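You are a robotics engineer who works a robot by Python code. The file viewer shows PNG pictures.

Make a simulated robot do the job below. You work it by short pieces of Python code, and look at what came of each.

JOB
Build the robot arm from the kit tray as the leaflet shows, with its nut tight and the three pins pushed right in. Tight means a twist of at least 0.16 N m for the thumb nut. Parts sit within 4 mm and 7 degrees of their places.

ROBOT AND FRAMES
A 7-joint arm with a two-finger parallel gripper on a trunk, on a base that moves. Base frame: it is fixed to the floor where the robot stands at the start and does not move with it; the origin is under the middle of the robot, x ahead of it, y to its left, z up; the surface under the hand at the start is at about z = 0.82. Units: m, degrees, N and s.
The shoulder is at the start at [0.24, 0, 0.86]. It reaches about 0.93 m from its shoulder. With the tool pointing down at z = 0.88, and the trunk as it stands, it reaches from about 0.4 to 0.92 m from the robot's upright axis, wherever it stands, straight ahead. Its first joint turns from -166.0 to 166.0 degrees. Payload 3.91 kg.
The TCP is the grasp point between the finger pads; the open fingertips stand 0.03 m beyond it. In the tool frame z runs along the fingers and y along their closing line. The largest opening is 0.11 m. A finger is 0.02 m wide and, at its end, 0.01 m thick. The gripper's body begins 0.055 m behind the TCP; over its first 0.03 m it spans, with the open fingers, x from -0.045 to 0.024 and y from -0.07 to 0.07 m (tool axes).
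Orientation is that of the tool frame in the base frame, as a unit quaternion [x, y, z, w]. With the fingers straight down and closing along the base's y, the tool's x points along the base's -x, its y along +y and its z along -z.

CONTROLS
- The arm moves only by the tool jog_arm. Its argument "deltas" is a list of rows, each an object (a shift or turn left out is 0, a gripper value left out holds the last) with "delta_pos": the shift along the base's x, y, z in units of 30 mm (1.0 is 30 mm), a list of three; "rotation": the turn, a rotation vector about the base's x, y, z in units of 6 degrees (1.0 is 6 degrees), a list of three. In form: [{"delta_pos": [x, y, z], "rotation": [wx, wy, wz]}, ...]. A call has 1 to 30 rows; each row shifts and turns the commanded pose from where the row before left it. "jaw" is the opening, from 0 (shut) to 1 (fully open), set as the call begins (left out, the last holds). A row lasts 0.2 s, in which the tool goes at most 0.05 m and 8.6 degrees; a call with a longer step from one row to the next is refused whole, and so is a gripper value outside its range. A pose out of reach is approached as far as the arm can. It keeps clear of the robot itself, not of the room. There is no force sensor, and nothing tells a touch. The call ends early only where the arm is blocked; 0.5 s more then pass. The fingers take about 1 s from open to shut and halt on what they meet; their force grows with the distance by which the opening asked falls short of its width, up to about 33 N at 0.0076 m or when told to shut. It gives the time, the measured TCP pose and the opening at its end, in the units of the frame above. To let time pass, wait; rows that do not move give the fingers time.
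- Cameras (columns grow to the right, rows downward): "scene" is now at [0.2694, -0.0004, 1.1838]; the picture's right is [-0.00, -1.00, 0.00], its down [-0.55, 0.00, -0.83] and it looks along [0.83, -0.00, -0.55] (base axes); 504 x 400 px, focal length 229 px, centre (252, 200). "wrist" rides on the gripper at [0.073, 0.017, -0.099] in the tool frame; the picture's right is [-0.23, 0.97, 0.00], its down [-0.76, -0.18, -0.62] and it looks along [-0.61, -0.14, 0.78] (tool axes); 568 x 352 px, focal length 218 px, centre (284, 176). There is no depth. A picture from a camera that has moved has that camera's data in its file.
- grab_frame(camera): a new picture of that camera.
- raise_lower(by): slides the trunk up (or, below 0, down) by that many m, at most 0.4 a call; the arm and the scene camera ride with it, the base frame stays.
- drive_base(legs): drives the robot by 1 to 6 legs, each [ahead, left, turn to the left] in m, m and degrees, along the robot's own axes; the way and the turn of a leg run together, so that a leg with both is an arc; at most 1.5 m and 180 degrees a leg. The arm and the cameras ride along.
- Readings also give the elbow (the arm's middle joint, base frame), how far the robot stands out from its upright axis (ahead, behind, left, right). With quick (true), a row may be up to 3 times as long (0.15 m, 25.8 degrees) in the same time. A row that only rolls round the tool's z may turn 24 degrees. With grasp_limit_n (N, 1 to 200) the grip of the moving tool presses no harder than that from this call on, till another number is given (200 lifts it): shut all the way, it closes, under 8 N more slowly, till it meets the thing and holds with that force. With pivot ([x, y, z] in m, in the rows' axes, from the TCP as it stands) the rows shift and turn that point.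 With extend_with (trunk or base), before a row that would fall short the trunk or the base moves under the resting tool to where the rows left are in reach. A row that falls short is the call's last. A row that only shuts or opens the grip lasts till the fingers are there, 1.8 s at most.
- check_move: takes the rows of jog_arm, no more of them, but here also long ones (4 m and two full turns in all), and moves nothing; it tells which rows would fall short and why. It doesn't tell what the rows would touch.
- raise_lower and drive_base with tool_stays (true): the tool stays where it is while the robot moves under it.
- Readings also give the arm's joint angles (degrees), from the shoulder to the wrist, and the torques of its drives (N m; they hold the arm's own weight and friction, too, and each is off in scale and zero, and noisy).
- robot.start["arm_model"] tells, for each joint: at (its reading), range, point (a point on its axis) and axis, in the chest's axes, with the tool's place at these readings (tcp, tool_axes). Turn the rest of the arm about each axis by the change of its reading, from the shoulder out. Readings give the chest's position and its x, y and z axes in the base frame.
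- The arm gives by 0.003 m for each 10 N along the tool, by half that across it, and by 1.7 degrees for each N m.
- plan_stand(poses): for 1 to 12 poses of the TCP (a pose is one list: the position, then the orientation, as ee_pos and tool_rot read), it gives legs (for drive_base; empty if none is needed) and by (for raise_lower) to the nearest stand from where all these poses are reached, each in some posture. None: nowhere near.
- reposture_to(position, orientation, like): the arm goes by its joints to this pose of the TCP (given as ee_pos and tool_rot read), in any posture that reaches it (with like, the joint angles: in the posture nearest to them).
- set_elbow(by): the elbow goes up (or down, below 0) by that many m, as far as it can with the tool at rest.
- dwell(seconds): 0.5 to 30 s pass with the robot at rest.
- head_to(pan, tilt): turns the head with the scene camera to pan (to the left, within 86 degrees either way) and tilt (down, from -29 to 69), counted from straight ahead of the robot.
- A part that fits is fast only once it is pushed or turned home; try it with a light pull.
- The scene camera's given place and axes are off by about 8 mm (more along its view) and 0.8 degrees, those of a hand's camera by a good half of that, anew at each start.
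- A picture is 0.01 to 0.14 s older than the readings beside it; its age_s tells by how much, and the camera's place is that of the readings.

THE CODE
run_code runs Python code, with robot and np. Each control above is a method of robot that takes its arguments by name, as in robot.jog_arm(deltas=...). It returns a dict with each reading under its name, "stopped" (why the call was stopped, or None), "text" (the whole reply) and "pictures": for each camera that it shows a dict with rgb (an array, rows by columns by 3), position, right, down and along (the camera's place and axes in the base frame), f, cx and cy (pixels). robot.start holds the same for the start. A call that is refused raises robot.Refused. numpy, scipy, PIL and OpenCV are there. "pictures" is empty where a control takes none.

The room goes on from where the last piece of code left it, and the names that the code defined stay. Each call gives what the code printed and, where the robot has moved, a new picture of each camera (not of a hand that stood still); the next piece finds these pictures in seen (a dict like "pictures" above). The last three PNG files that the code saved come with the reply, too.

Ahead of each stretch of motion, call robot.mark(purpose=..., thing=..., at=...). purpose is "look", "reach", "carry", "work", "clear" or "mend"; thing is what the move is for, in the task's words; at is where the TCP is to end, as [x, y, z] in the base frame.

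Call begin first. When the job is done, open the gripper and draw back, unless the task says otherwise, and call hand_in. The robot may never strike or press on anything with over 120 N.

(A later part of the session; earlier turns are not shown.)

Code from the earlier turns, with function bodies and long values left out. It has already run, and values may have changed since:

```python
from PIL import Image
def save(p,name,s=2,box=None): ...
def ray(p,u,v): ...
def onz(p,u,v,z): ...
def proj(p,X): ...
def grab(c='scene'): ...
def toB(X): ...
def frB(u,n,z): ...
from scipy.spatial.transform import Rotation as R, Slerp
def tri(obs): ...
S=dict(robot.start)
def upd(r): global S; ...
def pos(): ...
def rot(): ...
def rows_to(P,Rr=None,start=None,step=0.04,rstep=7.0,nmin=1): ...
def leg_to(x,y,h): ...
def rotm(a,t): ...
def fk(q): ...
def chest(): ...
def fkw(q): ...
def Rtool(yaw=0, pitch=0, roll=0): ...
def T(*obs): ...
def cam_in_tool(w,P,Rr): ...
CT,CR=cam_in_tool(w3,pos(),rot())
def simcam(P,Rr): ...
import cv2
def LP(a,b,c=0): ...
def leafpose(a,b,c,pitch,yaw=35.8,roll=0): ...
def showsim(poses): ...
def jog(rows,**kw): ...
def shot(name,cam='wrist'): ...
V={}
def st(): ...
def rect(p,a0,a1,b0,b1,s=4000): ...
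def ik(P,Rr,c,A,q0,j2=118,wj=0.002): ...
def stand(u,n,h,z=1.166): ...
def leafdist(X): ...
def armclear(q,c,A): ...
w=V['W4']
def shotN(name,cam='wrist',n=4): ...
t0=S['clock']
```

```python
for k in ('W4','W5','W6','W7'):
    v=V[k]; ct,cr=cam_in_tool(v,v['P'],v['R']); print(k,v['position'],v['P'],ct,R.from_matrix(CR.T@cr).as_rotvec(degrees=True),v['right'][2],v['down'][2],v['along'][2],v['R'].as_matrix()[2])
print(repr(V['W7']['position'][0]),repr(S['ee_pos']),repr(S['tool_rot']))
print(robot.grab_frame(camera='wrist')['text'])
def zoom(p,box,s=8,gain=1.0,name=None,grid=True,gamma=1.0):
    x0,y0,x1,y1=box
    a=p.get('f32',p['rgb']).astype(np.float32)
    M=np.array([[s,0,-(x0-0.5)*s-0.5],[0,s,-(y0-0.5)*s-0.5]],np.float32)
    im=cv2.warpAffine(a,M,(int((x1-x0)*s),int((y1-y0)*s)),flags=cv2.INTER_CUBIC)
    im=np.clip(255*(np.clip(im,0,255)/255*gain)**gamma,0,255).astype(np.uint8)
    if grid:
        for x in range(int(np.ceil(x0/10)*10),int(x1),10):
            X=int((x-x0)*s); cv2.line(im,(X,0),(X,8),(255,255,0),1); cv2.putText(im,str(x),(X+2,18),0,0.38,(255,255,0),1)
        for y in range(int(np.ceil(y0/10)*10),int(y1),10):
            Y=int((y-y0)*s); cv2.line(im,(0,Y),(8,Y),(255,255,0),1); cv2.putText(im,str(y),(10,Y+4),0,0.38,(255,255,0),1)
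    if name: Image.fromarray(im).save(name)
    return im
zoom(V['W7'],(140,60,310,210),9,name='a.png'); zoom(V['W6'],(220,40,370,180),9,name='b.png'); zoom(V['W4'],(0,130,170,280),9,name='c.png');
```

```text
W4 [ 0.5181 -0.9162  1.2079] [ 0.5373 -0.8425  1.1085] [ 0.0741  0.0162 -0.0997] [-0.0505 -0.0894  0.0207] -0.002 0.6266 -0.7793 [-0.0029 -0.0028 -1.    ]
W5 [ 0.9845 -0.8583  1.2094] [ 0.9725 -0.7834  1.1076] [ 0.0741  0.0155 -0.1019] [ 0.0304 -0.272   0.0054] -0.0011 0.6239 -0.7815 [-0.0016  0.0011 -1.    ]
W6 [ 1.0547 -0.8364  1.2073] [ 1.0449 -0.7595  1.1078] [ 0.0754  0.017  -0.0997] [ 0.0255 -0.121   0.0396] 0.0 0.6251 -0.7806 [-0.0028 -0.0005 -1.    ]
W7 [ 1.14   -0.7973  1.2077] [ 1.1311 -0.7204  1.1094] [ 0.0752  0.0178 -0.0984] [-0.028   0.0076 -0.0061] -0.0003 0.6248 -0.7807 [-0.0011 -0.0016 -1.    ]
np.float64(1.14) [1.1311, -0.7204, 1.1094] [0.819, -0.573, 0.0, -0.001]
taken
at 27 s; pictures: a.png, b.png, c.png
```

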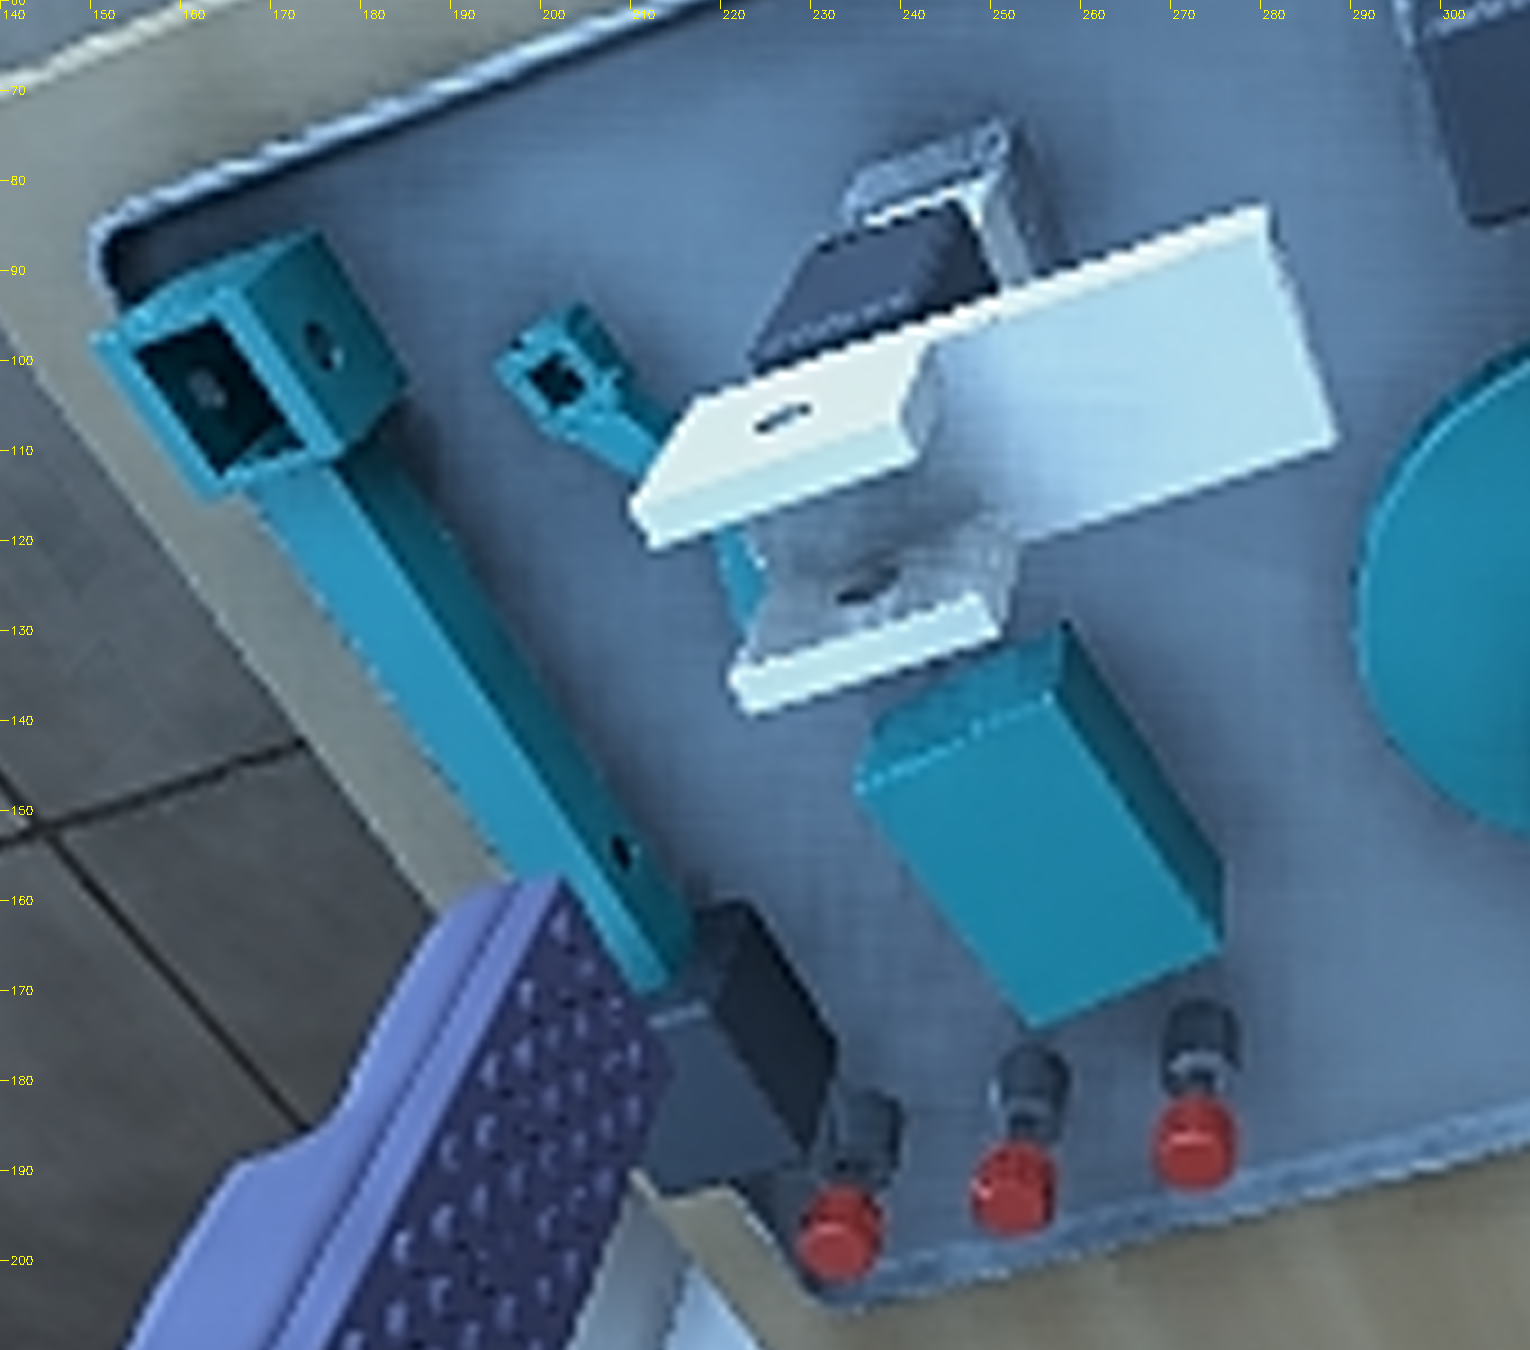

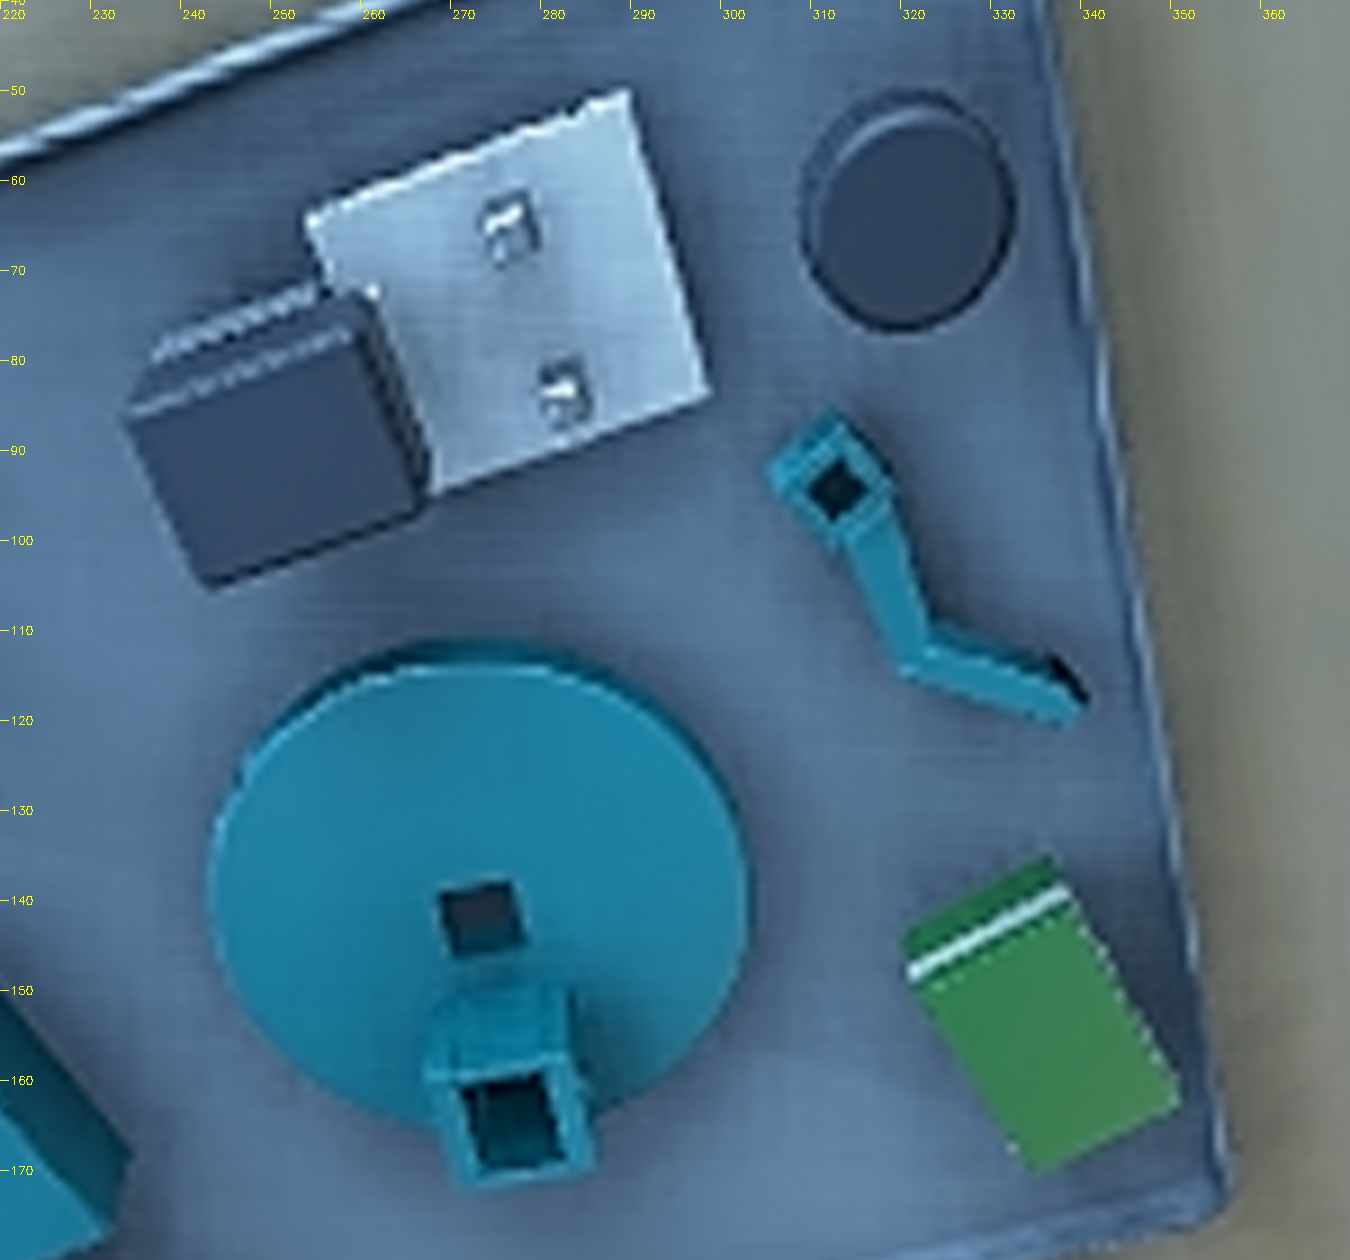

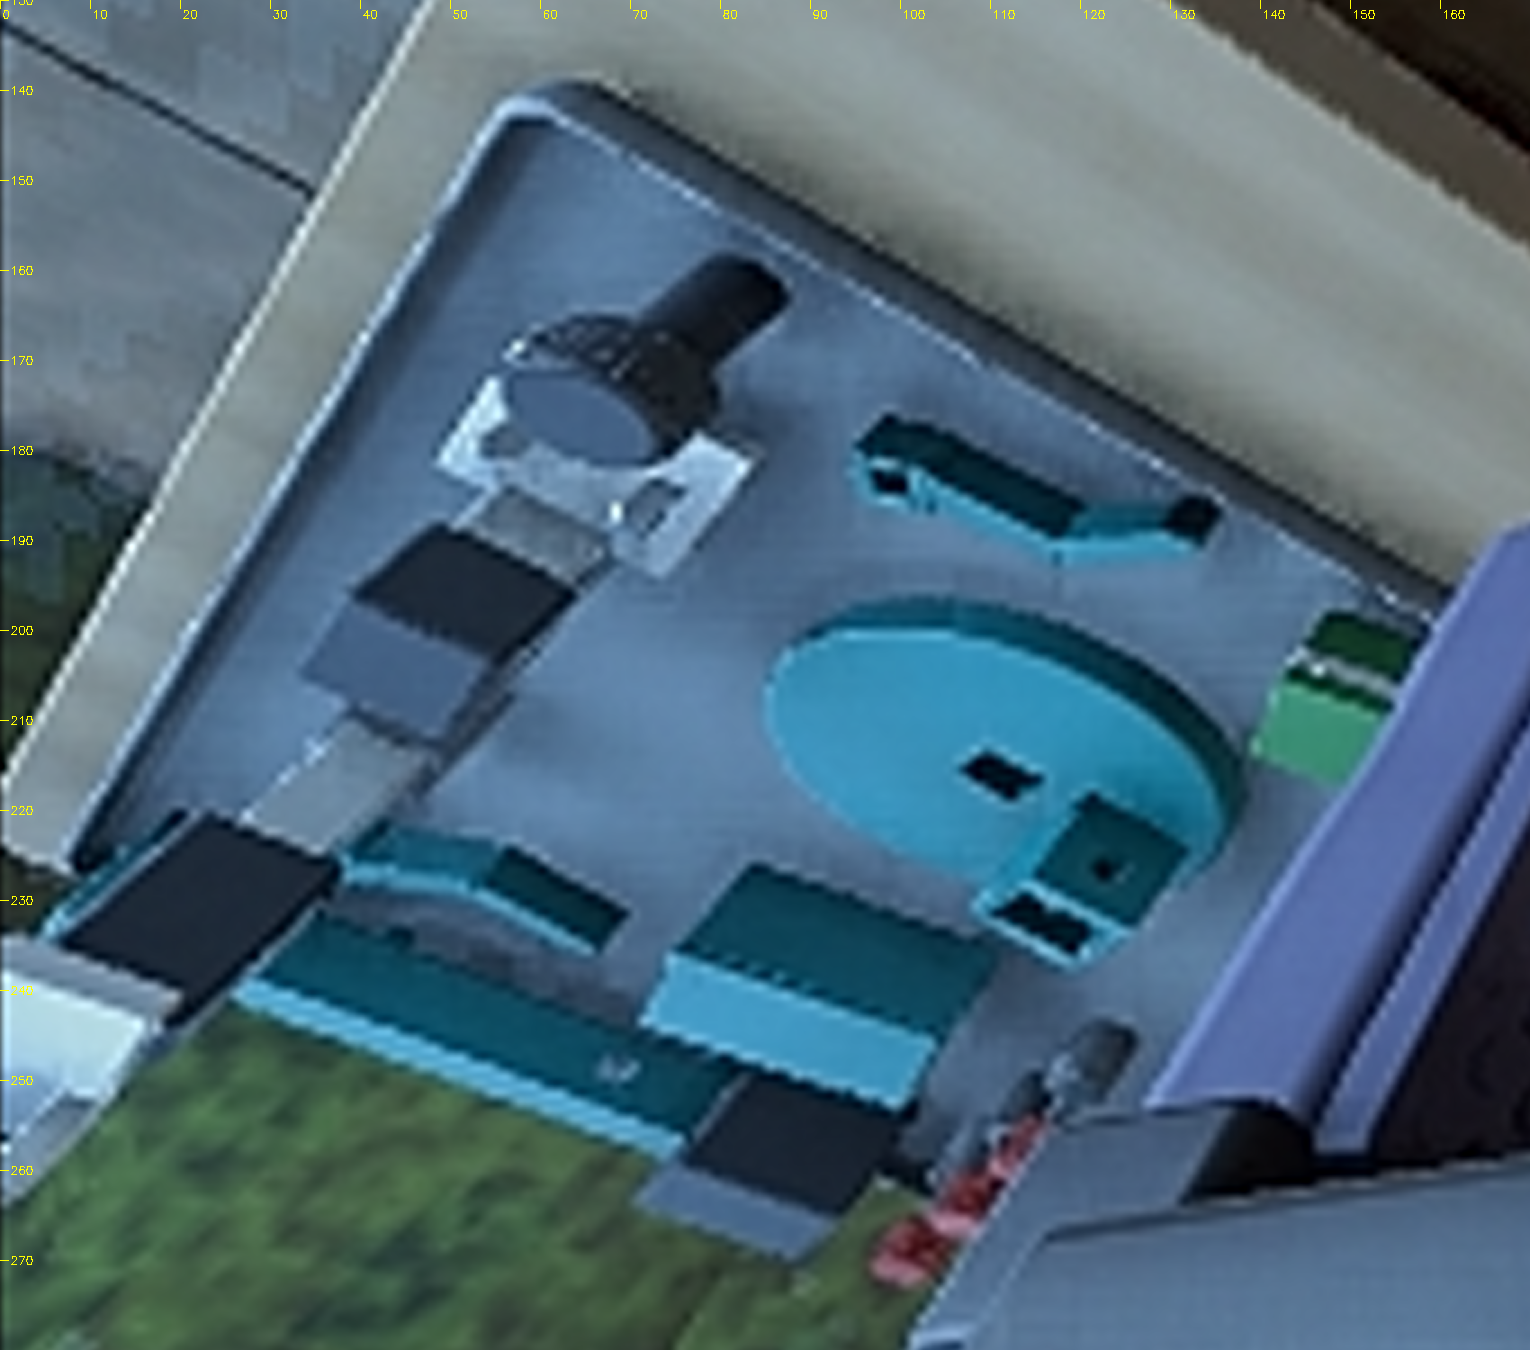

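```python
src=r'''
import numpy as np, cv2
from scipy.spatial.transform import Rotation as R
from scipy.ndimage import map_coordinates
F=218.5; CX=284.; CY=176.
def rv2m(v):
    t=np.linalg.norm(v)
    K=np.array([[0,-v[2],v[1]],[v[2],0,-v[0]],[-v[1],v[0],0]])
    if t<1e-9: return np.eye(3)+K
    return np.eye(3)+np.sin(t)/t*K+(1-np.cos(t))/t**2*K@K
def rz(d):
    a=np.radians(d);c,s=np.cos(a),np.sin(a); return np.array([[c,-s,0],[s,c,0],[0,0,1.]])
class G:
    """geometry in mm, in the part's own frame"""
    def __init__(s): s.seg=[];s.cir=[];s.sil=[];s.boxes=[];s.cyls=[]
    def line(s,a,b): s.seg.append((a,b))
    def poly(s,pts):
        for i in range(len(pts)): s.seg.append((pts[i],pts[(i+1)%len(pts)]))
    def rect(s,x0,x1,y0,y1,z): s.poly([(x0,y0,z),(x1,y0,z),(x1,y1,z),(x0,y1,z)])
    def box(s,x0,x1,y0,y1,z0,z1,top=True,bot=True,vert=True,solid=True):
        if top: s.rect(x0,x1,y0,y1,z1)
        if bot: s.rect(x0,x1,y0,y1,z0)
        if vert:
            for x in (x0,x1):
                for y in (y0,y1): s.seg.append(((x,y,z0),(x,y,z1)))
        if solid: s.boxes.append(((x0,y0,z0),(x1,y1,z1),None))
    def bar(s,a,b,w,z0,z1,ends=(True,True)):
        a=np.array(a,float);b=np.array(b,float);d=b-a;L=np.linalg.norm(d);d/=L;n=np.array([-d[1],d[0]])*w/2
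        for z in (z0,z1):
            for sg in (1,-1): s.seg.append(((*(a+sg*n),z),(*(b+sg*n),z)))
        s.boxes.append(((0,-w/2,z0),(L,w/2,z1),(np.array([a[0],a[1],0]),np.array([[d[0],-d[1],0],[d[1],d[0],0],[0,0,1]]))))
    def circle(s,c,r,ax=2): s.cir.append((*c,r,ax))
    def cyl(s,c,r,h0,h1,ax=2,top=True,bot=True,side=True):
        a=list(c);b=list(c);a[ax]=h0;b[ax]=h1
        if top: s.circle(b,r,ax)
        if bot: s.circle(a,r,ax)
        if side: s.sil.append((*a,*b,r))
        s.cyls.append((np.array(a,float),np.array(b,float),r,ax))
    def pts(s,kind,idx,t,cam):
        out=np.zeros((len(t),3))
        m=kind==0
        if m.any():
            S=np.array(s.seg,float)[idx[m]]; out[m]=S[:,0]+(S[:,1]-S[:,0])*t[m,None]
        m=kind==1
        if m.any():
            C=np.array(s.cir,float)[idx[m]]; ax=C[:,4].astype(int); I=np.eye(3); a=2*np.pi*t[m]
            out[m]=C[:,:3]+C[:,3:4]*(np.cos(a)[:,None]*I[(ax+1)%3]+np.sin(a)[:,None]*I[(ax+2)%3])
        m=kind>=2
        if m.any():
            C=np.array(s.sil,float)[idx[m]]; a=C[:,:3];b=C[:,3:6];r=C[:,6:7]; d=b-a; d=d/np.linalg.norm(d,axis=1)[:,None]
            w=cam-a; w=w-d*(w*d).sum(1)[:,None]; L=np.linalg.norm(w,axis=1)[:,None]; w=w/L; k=np.clip(r/L,0,.999)
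            sg=np.where(kind[m]==2,1.,-1.)[:,None]
            out[m]=a+(b-a)*t[m,None]+r*(k*w+sg*np.sqrt(1-k*k)*np.cross(d,w))
        return out
    def hidden(s,cam,X,e=0.25):
        h=np.zeros(len(X),bool)
        for lo,hi,fr in s.boxes:
            o,Y=(cam,X) if fr is None else ((cam-fr[0])@fr[1],(X-fr[0])@fr[1])
            d=Y-o; d=np.where(np.abs(d)<1e-9,1e-9,d); l=np.minimum(lo,hi)+e; u=np.maximum(lo,hi)-e
            t1=(l-o)/d;t2=(u-o)/d
            tn=np.minimum(t1,t2).max(1);tf=np.maximum(t1,t2).min(1)
            h|=(tn<tf)&(tn<1)&(tf>0)
        for a,b,r,ax in s.cyls:
            o=cam-a;d=X-cam;i=[(ax+1)%3,(ax+2)%3]
            A=(d[:,i]**2).sum(1)+1e-12;B=d[:,i]@o[i];C=o[i]@o[i]-(r-e)**2;D=B*B-A*C;ok=D>0;D=np.sqrt(np.maximum(D,0))
            dz=np.where(np.abs(d[:,ax])<1e-9,1e-9,d[:,ax]);H=b[ax]-a[ax];t1=(min(0,H)+e-o[ax])/dz;t2=(max(0,H)-e-o[ax])/dz
            tn=np.maximum((-B-D)/A,np.minimum(t1,t2));tf=np.minimum((-B+D)/A,np.maximum(t1,t2))
            h|=ok&(tn<tf)&(tn<1)&(tf>0)
        return h
class World:
    def __init__(s):
        s.p={};s.prior={};s.shapes={};s.inst={};s.views={}
    def par(s,k,v,sig,force=True):
        if force or k not in s.p: s.p[k]=float(v); s.prior[k]=(float(v),float(sig))
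    def shape(s,name,fn,**d):
        s.shapes[name]=(fn,list(d))
        for k,v in d.items():
            v,sig=v if isinstance(v,tuple) else (v,2.0); s.par(name+'.'+k,v,sig)
    def geom(s,shape):
        fn,keys=s.shapes[shape]; g=G(); fn(g,**{k:s.p[shape+'.'+k] for k in keys}); return g
    def place(s,name,shape,xyz,yaw=0,parent='world',R0=None,sig=(5,5,5,1e-3,1e-3,5)):
        s.inst[name]=dict(shape=shape,parent=parent,R0=np.eye(3) if R0 is None else np.array(R0))
        for k,v,sg in zip(('x','y','z','rx','ry','yaw'),(*xyz,0,0,yaw),sig): s.par(name+':'+k,v,sg)
    def pose(s,name,view=None):
        if name=='world': return np.zeros(3),np.eye(3)
        if name=='tool': return s.tool(view)
        if name in ('f+','f-'):
            t,M=s.tool(view); sg=1 if name=='f+' else -1
            return t+M[:,1]*sg*s.views[view]['width']*500,M*np.array([1,sg,1])
        I=s.inst[name];p=s.p;t,M=s.pose(I['parent'],view)
        g=lambda k:p[name+':'+k]
        return t+M@np.array([g('x'),g('y'),g('z')]),M@rz(g('yaw'))@rv2m(np.radians([g('rx'),g('ry'),0]))@I['R0']
    def addview(s,name,img,t,M,width,insts,sp=0.5,sr=0.1,**kw):
        s.views[name]=dict(img=img,t=np.array(t),M=np.array(M),width=width,insts=list(insts),excl=[],**kw)
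        for k,sg in zip('xyzabc',(sp,sp,sp,sr,sr,sr)): s.par(name+'@'+k,0,sg)
    def tool(s,view):
        v=s.views[view];d=np.array([s.p[view+'@'+k] for k in 'xyzabc'])
        return v['t']+d[:3],rv2m(np.radians(d[3:]))@v['M']
    def he(s):
        d=np.array([s.p['he@'+k] for k in 'xyzabc']); return s.CT+d[:3],rv2m(np.radians(d[3:]))@s.CR
    def cam(s,view):
        t,M=s.tool(view);ct,cr=s.he(); return t+M@ct,M@cr
    def project(s,view,X):
        c,C=s.cam(view);Y=(np.asarray(X,float)-c)@C;f=s.p['he@f']
        return np.stack([CX+f*Y[...,0]/Y[...,2],CY+f*Y[...,1]/Y[...,2]],-1)
    def ray(s,view,uv):
        c,C=s.cam(view);f=s.p['he@f'];d=C@np.array([(uv[0]-CX)/f,(uv[1]-CY)/f,1]);return c,d/np.linalg.norm(d)
    def onz(s,view,uv,z):
        o,d=s.ray(view,uv);return o+d*(z-o[2])/d[2]
    def onplane(s,view,uv,inst,ax,val):
        o,d=s.ray(view,uv);t,M=s.pose(inst,view);o=(o-t)@M;d=d@M;return o+d*(val-o[ax])/d[ax]
    def tri(s,obs,inst='world'):
        A=np.zeros((3,3));b=np.zeros(3)
        for v,uv in obs.items():
            o,d=s.ray(v,uv);t,M=s.pose(inst,v);o=(o-t)@M;d=d@M;Q=np.eye(3)-np.outer(d,d);A+=Q;b+=Q@o
        X=np.linalg.solve(A,b);err=[]
        for v,uv in obs.items():
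            t,M=s.pose(inst,v);err.append(round(float(np.linalg.norm(s.project(v,t+M@X)-uv)),1))
        return X,err
    def uv(s,view,inst,k,i,t,g=None):
        g=g or s.geom(s.inst[inst]['shape']);o,M=s.pose(inst,view);c,_=s.cam(view)
        X=o+g.pts(k,i,t,(c-o)@M)@M.T
        return s.project(view,X),X
    def sample(s,view,inst,step=2.0,margin=1.5,vis=True):
        g=s.geom(s.inst[inst]['shape']);K=[];I=[];T=[]
        for kind,n in ((0,len(g.seg)),(1,len(g.cir)),(2,len(g.sil)),(3,len(g.sil))):
            for i in range(n):
                tt=np.linspace(0,1,13);u,X=s.uv(view,inst,np.full(13,kind),np.full(13,i),tt,g)
                L=np.linalg.norm(np.diff(u,axis=0),axis=1).sum()
                if not np.isfinite(L) or L>3000: continue
                m=0 if kind==1 else margin
                if L<2*m+0.5: continue
                nn=max(1,int((L-2*m)/step));tt=(m+(np.arange(nn)+.5)*(L-2*m)/nn)/L
                K+=[kind]*nn;I+=[i]*nn;T+=list(tt)
        K=np.array(K,int);I=np.array(I,int);T=np.array(T)
        if not len(T): return K,I,T,np.zeros((0,2)),np.zeros((0,2))
        u,X=s.uv(view,inst,K,I,T,g);u2,_=s.uv(view,inst,K,I,T+1e-3,g);tg=u2-u;tg/=np.linalg.norm(tg,axis=1)[:,None]+1e-12
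        c,C=s.cam(view);ok=((X-c)@C[:,2]>10)&(u[:,0]>3)&(u[:,0]<565)&(u[:,1]>3)&(u[:,1]<349)
        if vis:
            for j in s.views[view]['insts']:
                o,M=s.pose(j,view);ok&=~s.geom(s.inst[j]['shape']).hidden((c-o)@M,(X-o)@M)
            if s.inst[inst]['shape'] not in ('finger','palm'):
                o,M=s.tool(view);ok&=~s.gripper(s.views[view]['width']*500).hidden((c-o)@M,(X-o)@M)
            for e in s.views[view]['excl']:
                if len(e)==4 or e[4]==inst: ok&=~((u[:,0]>e[0])&(u[:,1]>e[1])&(u[:,0]<e[2])&(u[:,1]<e[3]))
        return K[ok],I[ok],T[ok],u[ok],np.stack([-tg[:,1],tg[:,0]],1)[ok]
    def gripper(s,h):
        g=G();g.box(-20,15.5,-72,72,-75,-53)
        for sg in (1,-1):
            g.box(-11.3,11.3,sg*(h-0.6),sg*(h+11),-60,31);g.box(-11.3,11.3,sg*(h-0.6),sg*(h+16),-60,0)
        return g
    def measure(s,view,inst,rad=2.0,thr=5.0):
        K,I,T,u,n=s.sample(view,inst)
        if not len(T): return None
        img=s.views[view]['img'];ss=np.arange(-rad-1,rad+1.01,0.25);tg=np.stack([n[:,1],-n[:,0]],1)
        P=u[:,None,None,:]+ss[None,:,None,None]*n[:,None,None,:]+np.array([-1.,0,1])[None,None,:,None]*tg[:,None,None,:]-0.5
        sh=P.shape[:3];P=P.reshape(sh[0],-1,2).astype(np.float32)
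        pr=cv2.remap(img,P[...,0],P[...,1],cv2.INTER_CUBIC,borderMode=cv2.BORDER_REPLICATE).reshape(*sh,3).mean(2)
        d=pr[:,6:]-pr[:,:-6];gm=np.linalg.norm(d,axis=2)/np.sqrt(3);sc=ss[3:-3]
        pk=(gm[:,1:-1]>=gm[:,:-2])&(gm[:,1:-1]>gm[:,2:])
        score=np.where(pk,gm[:,1:-1]*np.exp(-0.5*(sc[1:-1]/(rad*0.7))**2),0);j=score.argmax(1)+1;a=np.arange(len(j))
        y0,y1,y2=gm[a,j-1],gm[a,j],gm[a,j+1];off=sc[j]+0.25*0.5*(y0-y2)/np.minimum(y0-2*y1+y2,-1e-6)
        ok=(score.max(1)>0)&(y1>thr)
        w=np.clip(y1/20,0,1)
        # points that have a second model edge close by are less sure
        D=u[:,None]-u[None];dn=np.abs((D*n[:,None]).sum(2));dt=np.abs((D*tg[:,None]).sum(2))
        near=((dn<2.0)&(dn>0.4)&(dt<1.5)&((K[:,None]!=K[None])|(I[:,None]!=I[None]))).any(1);w=np.where(near,w*0.3,w)
        if not ok.any(): return None
        return dict(view=view,inst=inst,K=K[ok],I=I[ok],T=T[ok],m=(u+off[:,None]*n)[ok],n=n[ok],w=w[ok])
    def chain(s,inst):
        out=[]
        while inst in s.inst: out.append(inst);inst=s.inst[inst]['parent']
        return out
    def fit(s,pairs,free,rads=(3,2,1.3),iters=3,sig=0.6,points=(),verbose=True,thr=5.0):
        keys=[k for k in s.p if any(k.startswith(f) for f in free) and s.prior[k][1]>2e-3]
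        for rad in rads:
            Ms=[m for m in (s.measure(v,i,rad,thr) for v,i in pairs) if m is not None]
            for (v,i,X,uv,sg) in points: Ms.append(dict(view=v,inst=i,X=np.array(X,float),m=np.array(uv,float),w=np.full(2,sig/sg)))
            def res(m):
                if 'X' in m:
                    t,M=s.pose(m['inst'],m['view']);return s.project(m['view'],t+M@m['X'])-m['m']
                return ((s.uv(m['view'],m['inst'],m['K'],m['I'],m['T'])[0]-m['m'])*m['n']).sum(1)
            for it in range(iters):
                H=np.diag([1/s.prior[k][1]**2 for k in keys]);b=np.array([(s.p[k]-s.prior[k][0])/s.prior[k][1]**2 for k in keys]);allr=[]
                for m in Ms:
                    r=res(m);allr.append(r);pre=['he@',m['view']+'@']+[c+':' for c in s.chain(m['inst'])]
                    if 'X' not in m: pre.append(s.inst[m['inst']]['shape']+'.')
                    ix=[j for j,k in enumerate(keys) if k.startswith(tuple(pre))]
                    if not ix: continue
                    J=np.zeros((len(r),len(ix)))
                    for a,j in enumerate(ix):
                        s.p[keys[j]]+=1e-3;J[:,a]=(res(m)-r)/1e-3;s.p[keys[j]]-=1e-3
                    w=m['w']**2/sig**2
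                    if 'X' not in m: w=w/(1+(r/(0.3*rad))**2)
                    H[np.ix_(ix,ix)]+=J.T@(J*w[:,None]);b[ix]+=J.T@(w*r)
                if keys:
                    d=np.linalg.solve(H,-b)
                    for k,x in zip(keys,d): s.p[k]+=x
        s.sd=dict(zip(keys,np.sqrt(np.diag(np.linalg.inv(H))))) if keys else {}
        s.last=[(m,res(m)) for m in Ms]
        r=np.concatenate([x for m,x in s.last])
        if verbose: print('fit: n',len(r),'median |r| %.2f px'%np.median(np.abs(r)))
    def show(s,*pre):
        for f in pre:
            print(f,' '.join('%s=%.2f%s'%(k[len(f):],v,'(%.2f)'%s.sd[k] if k in getattr(s,'sd',{}) else '') for k,v in s.p.items() if k.startswith(f) and s.prior[k][1]>2e-3))
    def draw(s,view,box=None,sc=None,insts=None,gain=1.0,gamma=1.0,vis=True,size=900,pad=12,over=True):
        v=s.views[view];insts=v['insts'] if insts is None else insts
        Us=[s.sample(view,i,step=1.0,margin=0,vis=vis)[3] for i in insts]
        if box is None:
            A=np.concatenate(Us);box=(*np.floor(A.min(0)-pad),*np.ceil(A.max(0)+pad))
        x0,y0,x1,y1=box;sc=sc or min(14,size/max(x1-x0,y1-y0))
        M=np.array([[sc,0,-(x0-0.5)*sc-0.5],[0,sc,-(y0-0.5)*sc-0.5]],np.float32)
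        im=cv2.warpAffine(v['img'],M,(int((x1-x0)*sc),int((y1-y0)*sc)),flags=cv2.INTER_CUBIC)
        im=np.clip(255*(np.clip(im,0,255)/255*gain)**gamma,0,255).astype(np.uint8)
        cols=[(255,60,60),(255,230,0),(255,0,255),(60,255,60),(255,140,0)]
        if over:
            for k,u in enumerate(Us):
                for a in u: cv2.circle(im,(int(((a[0]-x0)*sc-.5)*16),int(((a[1]-y0)*sc-.5)*16)),14,cols[k%5],-1,cv2.LINE_AA,4)
        for x in range(int(np.ceil(x0/10)*10),int(x1),10):
            X=int((x-x0)*sc);cv2.line(im,(X,0),(X,8),(255,255,0),1)
            if sc>3.5 or x%50==0: cv2.putText(im,str(x),(X+2,18),0,0.38,(255,255,0),1)
        for y in range(int(np.ceil(y0/10)*10),int(y1),10):
            Y=int((y-y0)*sc);cv2.line(im,(0,Y),(8,Y),(255,255,0),1)
            if sc>3.5 or y%50==0: cv2.putText(im,str(y),(10,Y+4),0,0.38,(255,255,0),1)
        cv2.putText(im,view,(im.shape[1]-70,im.shape[0]-8),0,0.6,(255,255,255),1)
        return im
def tile(ims,name,cols=2):
    from PIL import Image
    h=max(i.shape[0] for i in ims);w=max(i.shape[1] for i in ims);cols=min(cols,len(ims));rows=-(-len(ims)//cols)
    out=np.zeros((rows*h,cols*w,3),np.uint8)
    for k,i in enumerate(ims): out[(k//cols)*h:(k//cols)*h+i.shape[0],(k%cols)*w:(k%cols)*w+i.shape[1]]=i
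    Image.fromarray(out).save(name)
'''
open('vis.py','w').write(src); exec(src)
W=World()
crs=[R.from_matrix(cam_in_tool(V[k],V[k]['P'],V[k]['R'])[1]) for k in ('L1','L2','L3','W4','W5','W6','W7')]
W.CR=R.concatenate(crs).mean().as_matrix(); W.CT=np.array([73.,17,-99]); print(W.CR)
for k,sg in zip('xyzabc',(4,4,4,.5,.5,.5)): W.par('he@'+k,0,sg)
W.par('he@f',218.5,0.05)
def fuse(v):
    Rc=R.from_matrix(np.stack([v['right'],v['down'],v['along']],1)@W.CR.T)
    M=R.concatenate([Rc,v['R']]).mean().as_matrix()
    return 0.5*(v['P']*1000+v['position']*1000-M@W.CT),M
def addv(k,insts):
    v=V[k]; t,M=fuse(v); W.addview(k,v.get('f32',v['rgb']).astype(np.float32),t,M,v['width'],insts)
def finger(g,hw,tip,y0,th):
    g.box(-hw,hw,y0,y0+th,-50,tip,bot=False)
W.shape('finger',finger,hw=10,tip=30,y0=0,th=10)
W.place('F+','finger',(0,0,0),parent='f+',sig=(1e-3,)*6); W.place('F-','finger',(0,0,0),parent='f-',sig=(1e-3,)*6)
for k in ('L1','L2','L3','W4','W5','W6','W7'): addv(k,['F+','F-'])
tile([W.draw('L3',(120,145,230,270),8,gain=1.6),W.draw('L3',(360,105,480,230),8,gain=1.3)],'a.png')
```

```text
[[-0.2277 -0.7615 -0.6068]
 [ 0.9737 -0.178  -0.1419]
 [ 0.0001 -0.6232  0.7821]]
at 27 s; pictures: a.png
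```

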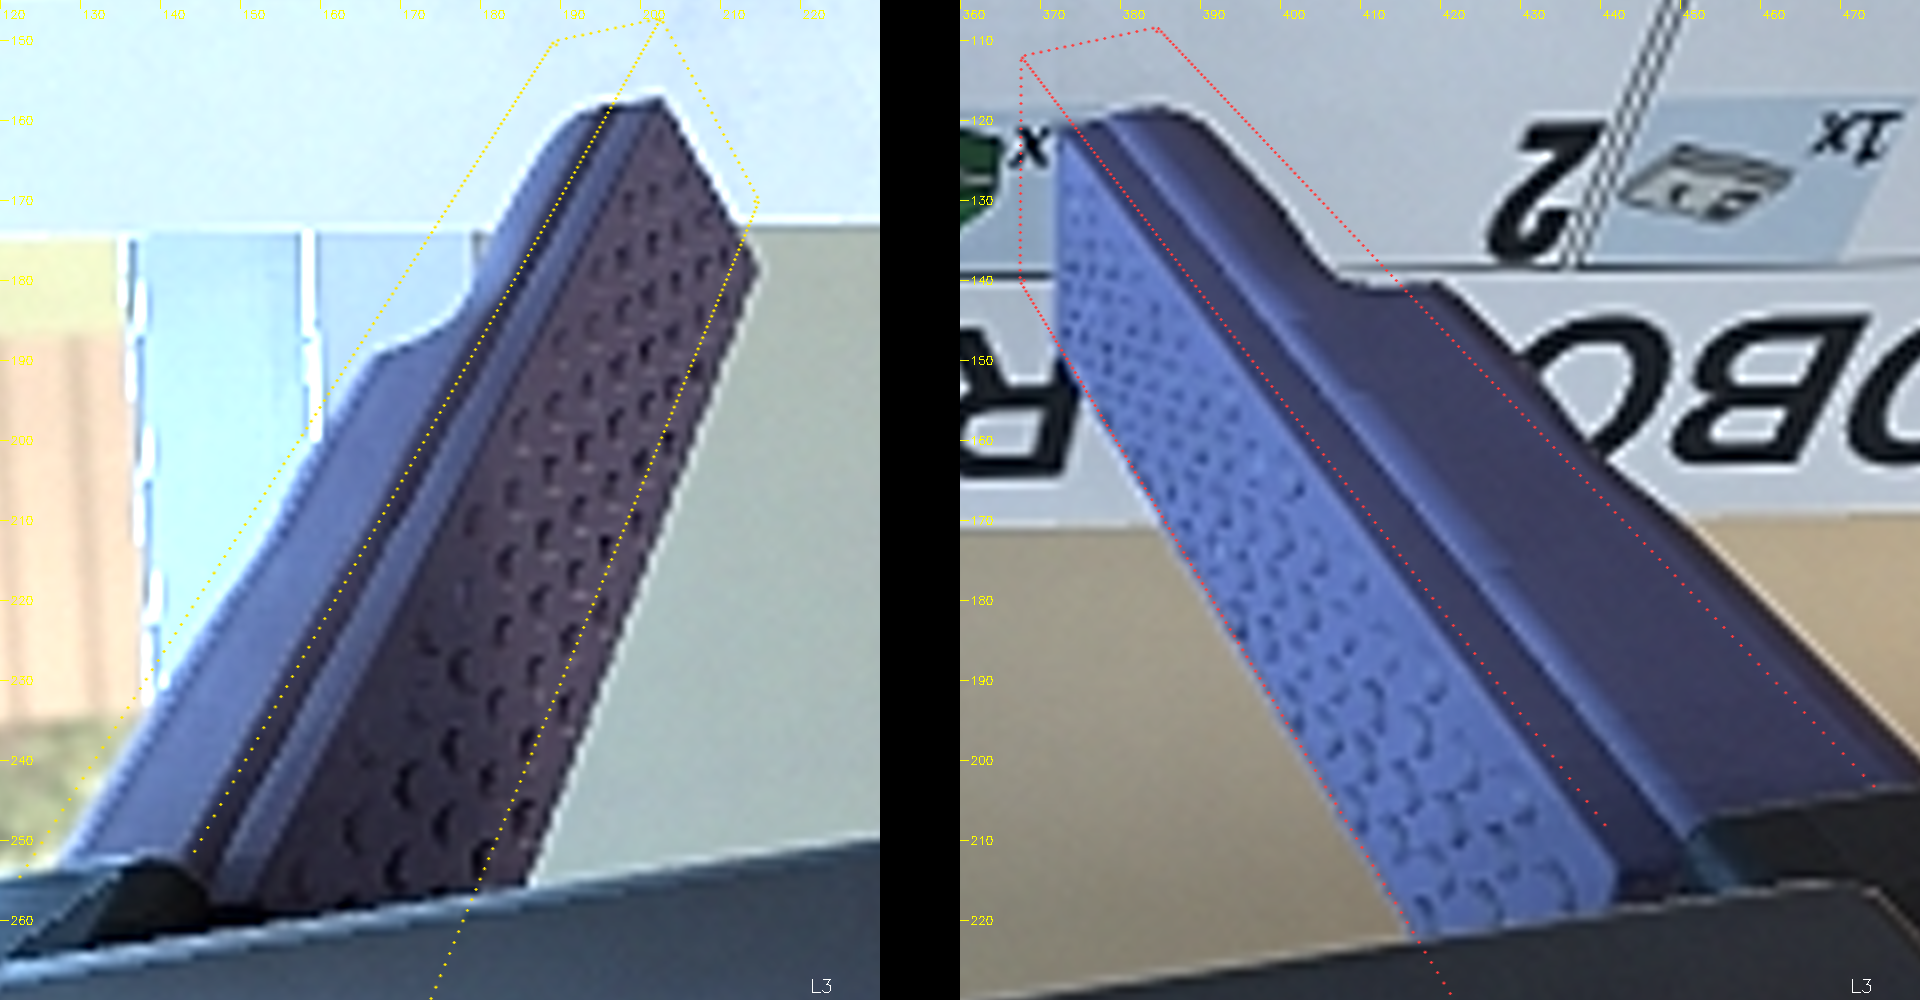

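```python
def finger(g,hw,tip,y0):
    g.line((-hw,y0,-45),(-hw,y0,tip)); g.line((hw,y0,-38),(hw,y0,tip)); g.line((-hw,y0,tip),(hw,y0,tip))
def palm(g,x): g.boxes.append(((-20,-72,-75),(x,72,-53),None))
W.shape('finger',finger,hw=(10,1),tip=(30,1),y0=(0,0.3))
for k in list(W.p):
    if k=='finger.th': del W.p[k]; del W.prior[k]
W.shape('palm',palm,x=(15.5,1e-3)); W.place('PALM','palm',(0,0,0),parent='tool',sig=(1e-3,)*6)
for k in W.views: W.views[k]['insts']=['F+','F-','PALM']
pts=[('L3','F-',(9.5,0,30),(202.5,157.3),.5),('L3','F-',(-9.5,0,30),(215,178.2),.5),('L3','F+',(9.5,0,30),(372.3,120.8),.5),('L3','F+',(-9.5,0,30),(372.3,148.7),.5)]
W.fit([],['he@'],points=pts,rads=(1,),iters=5); W.show('he@')
for k in W.views: W.views[k]['excl']=[]
def hid(s,view,inst): pass
pairs=[(k,f) for k in W.views for f in ('F+','F-')]
for k in W.views: W.views[k]['excl']=[(100,252,260,352,'F-'),(100,252,260,352,'F+'),(380,211,568,352,'F+')]
W.fit(pairs,['he@','finger.'],rads=(3,2,1.3,1.3)); W.show('he@','finger.')
tile([W.draw('L3',(120,145,230,270),8,gain=1.6),W.draw('L3',(360,105,480,230),8,gain=1.3)],'a.png')
print(W.he())
for uv in ((112,265),(475,215.5)): print(W.onplane('L3',uv,'tool',2,-55))
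```

```text
fit: n 8 median |r| 0.28 px
he@ x=2.06(1.01) y=-0.22(1.29) z=6.97(0.75) a=0.07(0.40) b=0.25(0.46) c=0.25(0.27) f=218.50(0.05)
fit: n 1441 median |r| 0.15 px
he@ x=3.45(0.42) y=-1.71(0.19) z=6.51(1.15) a=-0.40(0.03) b=-0.25(0.06) c=-0.04(0.07) f=218.50(0.05)
finger. hw=9.68(0.05) tip=29.59(0.97) y0=0.06(0.29)
(array([ 76.4506,  15.2888, -92.4859]), array([[-0.227 , -0.7589, -0.6103],
       [ 0.9739, -0.1819, -0.136 ],
       [-0.0078, -0.6253,  0.7804]]))
[ 24.2397 -53.5531 -55.    ]
[ 22.7663  54.0156 -55.    ]
at 27 s; pictures: a.png
```

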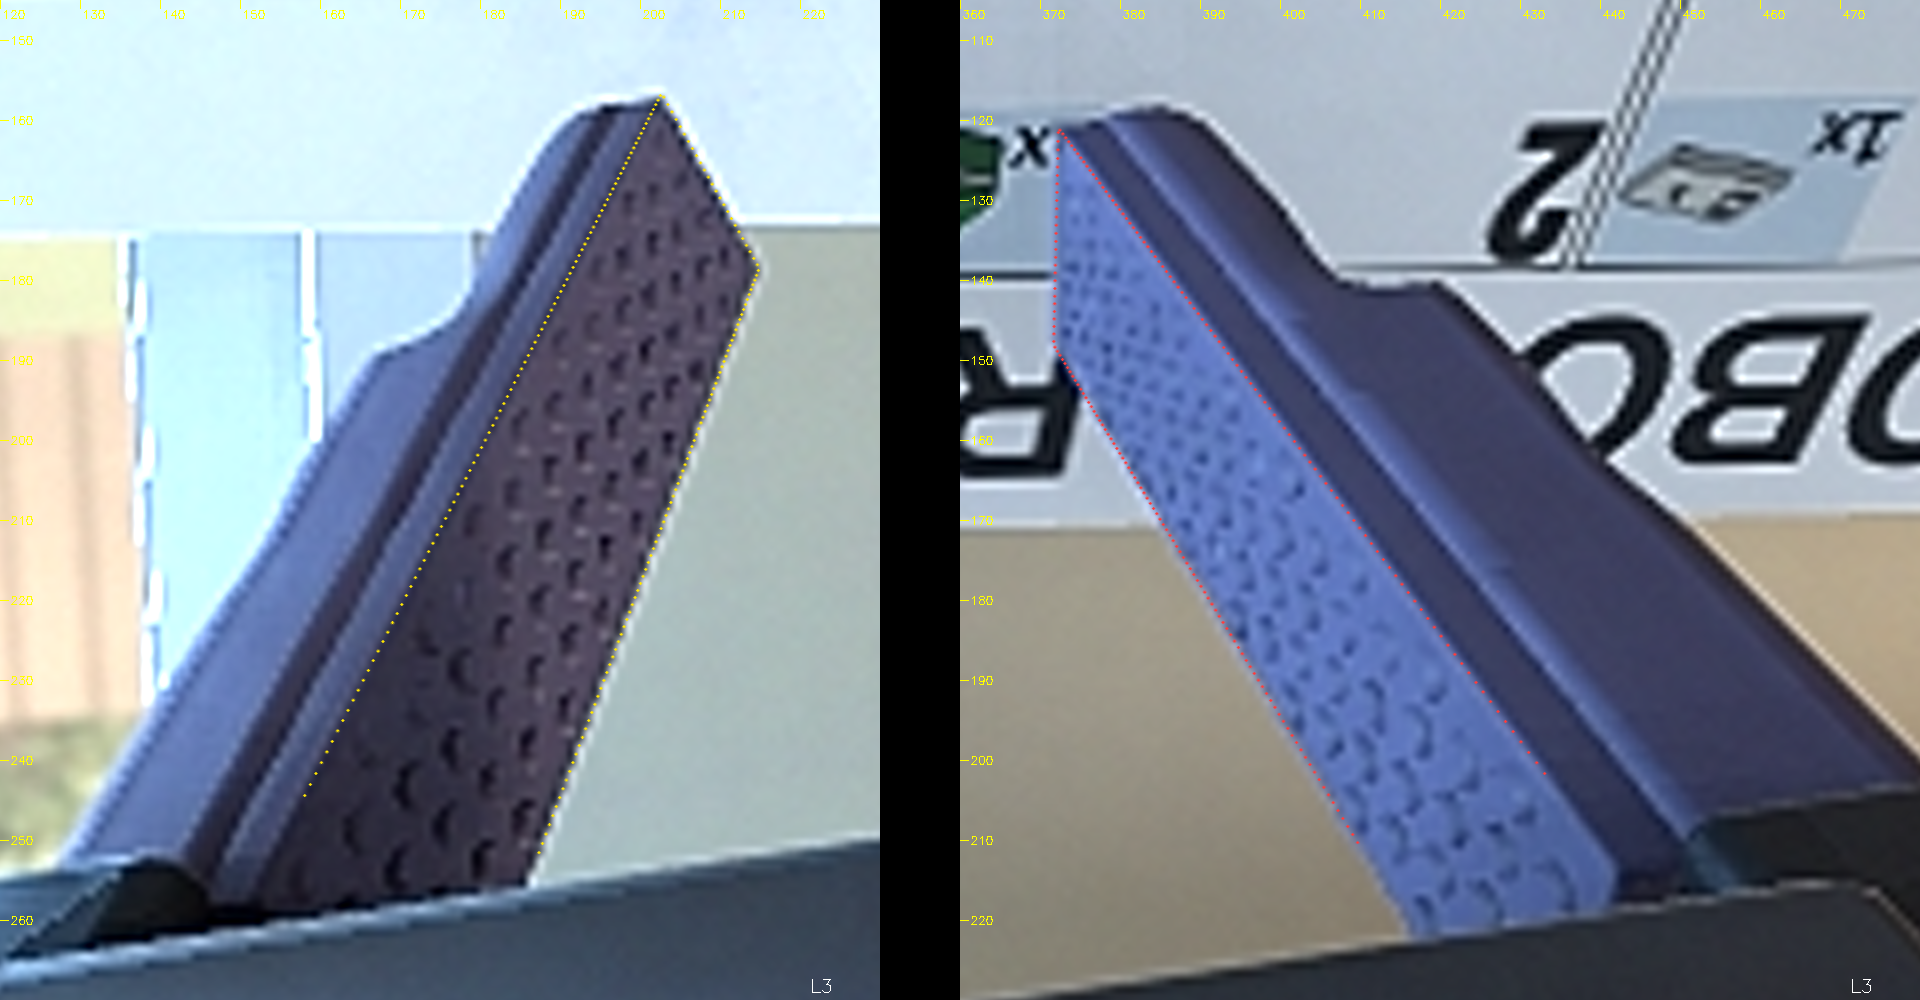

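```python
def gripper(s,h):
    g=G();g.box(-45,24.3,-72,72,-75,-54.5)
    for sg in (1,-1):
        g.box(-11,11.3,sg*(h-0.7),sg*(h+9),-60,30.8);g.box(-11,11.3,sg*(h-0.7),sg*(h+13),-60,3)
    return g
World.gripper=gripper
W.par('palm.x',24,1e-3)
def Bmm(X): return toB(np.asarray(X)/1000)*1000
def t3(name,**o):
    X,e=W.tri({k:np.array(v)/3 for k,v in o.items()}); print('%-14s'%name,np.round(X,1),'B',np.round(Bmm(X),1),e); return X
t3('board a',W5=(893,527),W6=(1007,511)); t3('board b',W5=(936,504),W6=(1053,489))
t3('hole',W5=(705,444),W6=(820,426),W7=(965,383),W4=(333,648))
t3('sock',W5=(714,512),W6=(830,494),W7=(977,457),W4=(347,698))
t3('sock c',W5=(744,526),W6=(858,508),W7=(1003,472));t3('sock d',W5=(695,532),W6=(814,517),W7=(952,479))
t3('nut top',W5=(807,226),W6=(964,196),W7=(1180,122),W4=(195,528))
t3('wplate a',W5=(722,182),W6=(869,151),W7=(1064,82),W4=(165,516));t3('wplate b',W5=(760,278),W6=(896,250),W7=(1077,193),W4=(251,543))
t3('wplate c',W5=(622,218),W6=(762,192),W7=(946,123))
t3('wpeg1',W5=(684,222),W6=(829,192),W7=(1022,123));t3('wpeg2',W5=(709,277),W6=(848,250),W7=(1032,186))
t3('wmot a',W5=(583,340),W6=(731,317),W7=(913,255));t3('wmot b',W5=(553,288),W6=(702,258),W7=(888,193));t3('wmot c',W5=(652,315),W6=(799,290),W7=(992,226))
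t3('claw1 hole',W5=(806,307),W6=(938,283),W7=(1115,226),W4=(297,550));t3('claw1 bend',W5=(837,366),W6=(964,341),W7=(1130,294));t3('claw1 tip',W5=(890,381),W6=(1016,359),W7=(1184,312))
t3('claw2 hole',W6=(462,356),W7=(606,307))
t3('shelf a',W5=(447,353),W6=(626,330),W7=(845,258));t3('shelf b',W5=(495,412),W6=(655,392),W7=(865,325))
t3('cheek a',W5=(250,453),W6=(427,432),W7=(637,363));t3('cheek b',W5=(302,501),W6=(467,479),W7=(669,418));t3('cheek c',W5=(366,481),W6=(537,458),W7=(753,392))
t3('fsock a',W5=(184,364),W6=(310,346),W7=(450,293));t3('fsock b',W5=(227,410),W6=(347,393),W7=(489,347));t3('fsock c',W5=(215,347),W6=(341,328),W7=(496,274))
t3('fsock bot',W5=(267,326),W6=(384,310),W7=(524,257))
t3('cover a',W5=(460,492),W6=(577,472),W7=(705,443));t3('cover b',W5=(532,445),W6=(641,429),W7=(775,387));t3('cover c',W6=(643,557),W7=(765,523))
t3('pin1',W6=(694,598),W7=(818,566));t3('pin2',W6=(637,612),W7=(757,581));
t3('bench corner',W5=(122,297),W6=(243,282),W7=(376,227))
t3('tray corner',W5=(830,78),W6=(992,42),W4=(172,424))
for k,uv in (('cheek',(637/3,363/3)),): pass
s7=V['S7']
for nm,uv in dict(a=(472,570),b=(636,588),c=(426,657),peg=(566,620),fr=(479,611)).items(): print(nm,toB(onz(s7,uv[0]/3,uv[1]/3,0.84)))
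print(toB(onz(s7,1120/3,771/3,0.826)),toB(onz(s7,1095/3,880/3,0.84)))
```

```text
board a        [ 917.3 -582.   846. ] B [714.7 153.7 846. ] [0.2, 0.2]
board b        [ 890.8 -602.4  843.1] B [721.9 121.  843.1] [0.6, 0.6]
hole           [1049.  -625.1  833.1] B [809.5 254.6 833.1] [0.2, 0.2, 0.6, 0.6]
sock           [1038.7 -594.3  864.4] B [777.3 258.4 864.4] [0.5, 0.5, 0.2, 0.3]
sock c         [1019.1 -582.7  860.4] B [758.5 245.6 860.4] [0.3, 0.5, 0.2]
sock d         [1049.5 -575.6  863.8] B [764.9 276.  863.8] [0.5, 0.9, 0.4]
nut top        [ 994.4 -775.2  870.6] B [922.3 141.5 870.6] [0.9, 0.6, 0.5, 0.7]
wplate a       [1039.5 -781.9  845.1] B [947.5 179.6 845.1] [2.3, 1.4, 1.7, 2.7]
wplate b       [1017.9 -737.5  835.9] B [898.1 178.8 835.9] [0.2, 0.6, 0.2, 0.3]
wplate c       [1090.1 -758.7  835.8] B [947.9 235.2 835.8] [0.2, 0.6, 0.6]
wpeg1          [1056.4 -764.2  846.1] B [938.7 202.3 846.1] [0.4, 0.3, 0.5]
wpeg2          [1044.  -738.7  846.6] B [910.3 202.  846.6] [0.5, 0.4, 0.7]
wmot a         [1100.5 -710.2  881.9] B [908.5 265.2 881.9] [0.5, 0.8, 0.3]
wmot b         [1115.4 -732.9  872.9] B [935.4 269.  872.9] [0.7, 0.7, 0.5]
wmot c         [1066.8 -726.4  878.8] B [908.8 227.8 878.8] [0.3, 0.4, 0.2]
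claw1 hole     [ 991.9 -723.6  834.9] B [874.5 161.2 834.9] [0.6, 0.5, 0.6, 0.7]
claw1 bend     [ 969.9 -690.9  833.1] B [835.6 155.1 833.1] [0.2, 0.4, 0.2]
claw1 tip      [ 937.1 -685.6  835.8] B [816.9 127.6 835.8] [0.4, 0.5, 0.4]
claw2 hole     [1260.3 -650.8  838.8] B [922.5 435.1 838.8] [0.2, 0.2]
shelf a        [1134.5 -724.5  943.1] B [935.8 289.9 943.1] [1.8, 1.0, 1.2]
shelf b        [1123.6 -697.   940. ] B [906.4 291.7 940. ] [0.9, 1.0, 0.4]
cheek a        [1207.8 -685.6  972.4] B [931.7 372.7 972.4] [1.0, 0.8, 0.5]
cheek b        [1197.6 -662.7  971.5] B [906.6 373.2 971.5] [0.1, 0.2, 0.2]
cheek c        [1164.7 -679.5  974.7] B [907.9 336.3 974.7] [0.2, 0.2, 0.1]
fsock a        [1337.4 -652.7  850.1] B [956.9 504.1 850.1] [0.5, 0.6, 0.4]
fsock b        [1320.8 -628.5  856.8] B [927.9 499.3 856.8] [0.1, 0.7, 0.6]
fsock c        [1307.3 -670.4  859.9] B [960.1 469.3 859.9] [0.3, 0.9, 0.6]
fsock bot      [1309.1 -665.5  818.8] B [956.5 473.1 818.8] [0.2, 0.3, 0.2]
cover a        [1205.3 -576.4  846. ] B [831.8 416.8 846. ] [0.9, 2.1, 1.7]
cover b        [1165.4 -603.8  822.7] B [839.6 369.  822.7] [0.4, 0.2, 0.4]
cover c        [1165.6 -514.   848.2] B [758.4 407.4 848.2] [0.2, 0.2]
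pin1           [1126.8 -495.8  867.1] B [725.5 380.  867.1] [0.2, 0.2]
pin2           [1167.9 -477.9  868.1] B [726.7 424.7 868.1] [0.1, 0.1]
bench corner   [1388.4 -670.8  814.2] B [994.9 542.6 814.2] [0.3, 0.5, 0.2]
tray corner    [ 989.6 -830.8  832.9] B [970.7 113.6 832.9] [1.3, 0.3, 1.2]
a [0.118  0.5058 0.84  ]
b [0.3131 0.4782 0.84  ]
c [0.0997 0.3843 0.84  ]
peg [0.2404 0.4328 0.84  ]
fr [0.141  0.4455 0.84  ]
[0.8033 0.26   0.826 ] [0.7413 0.1544 0.84  ]
at 27 s; pictures: none, as the robot has not moved
```

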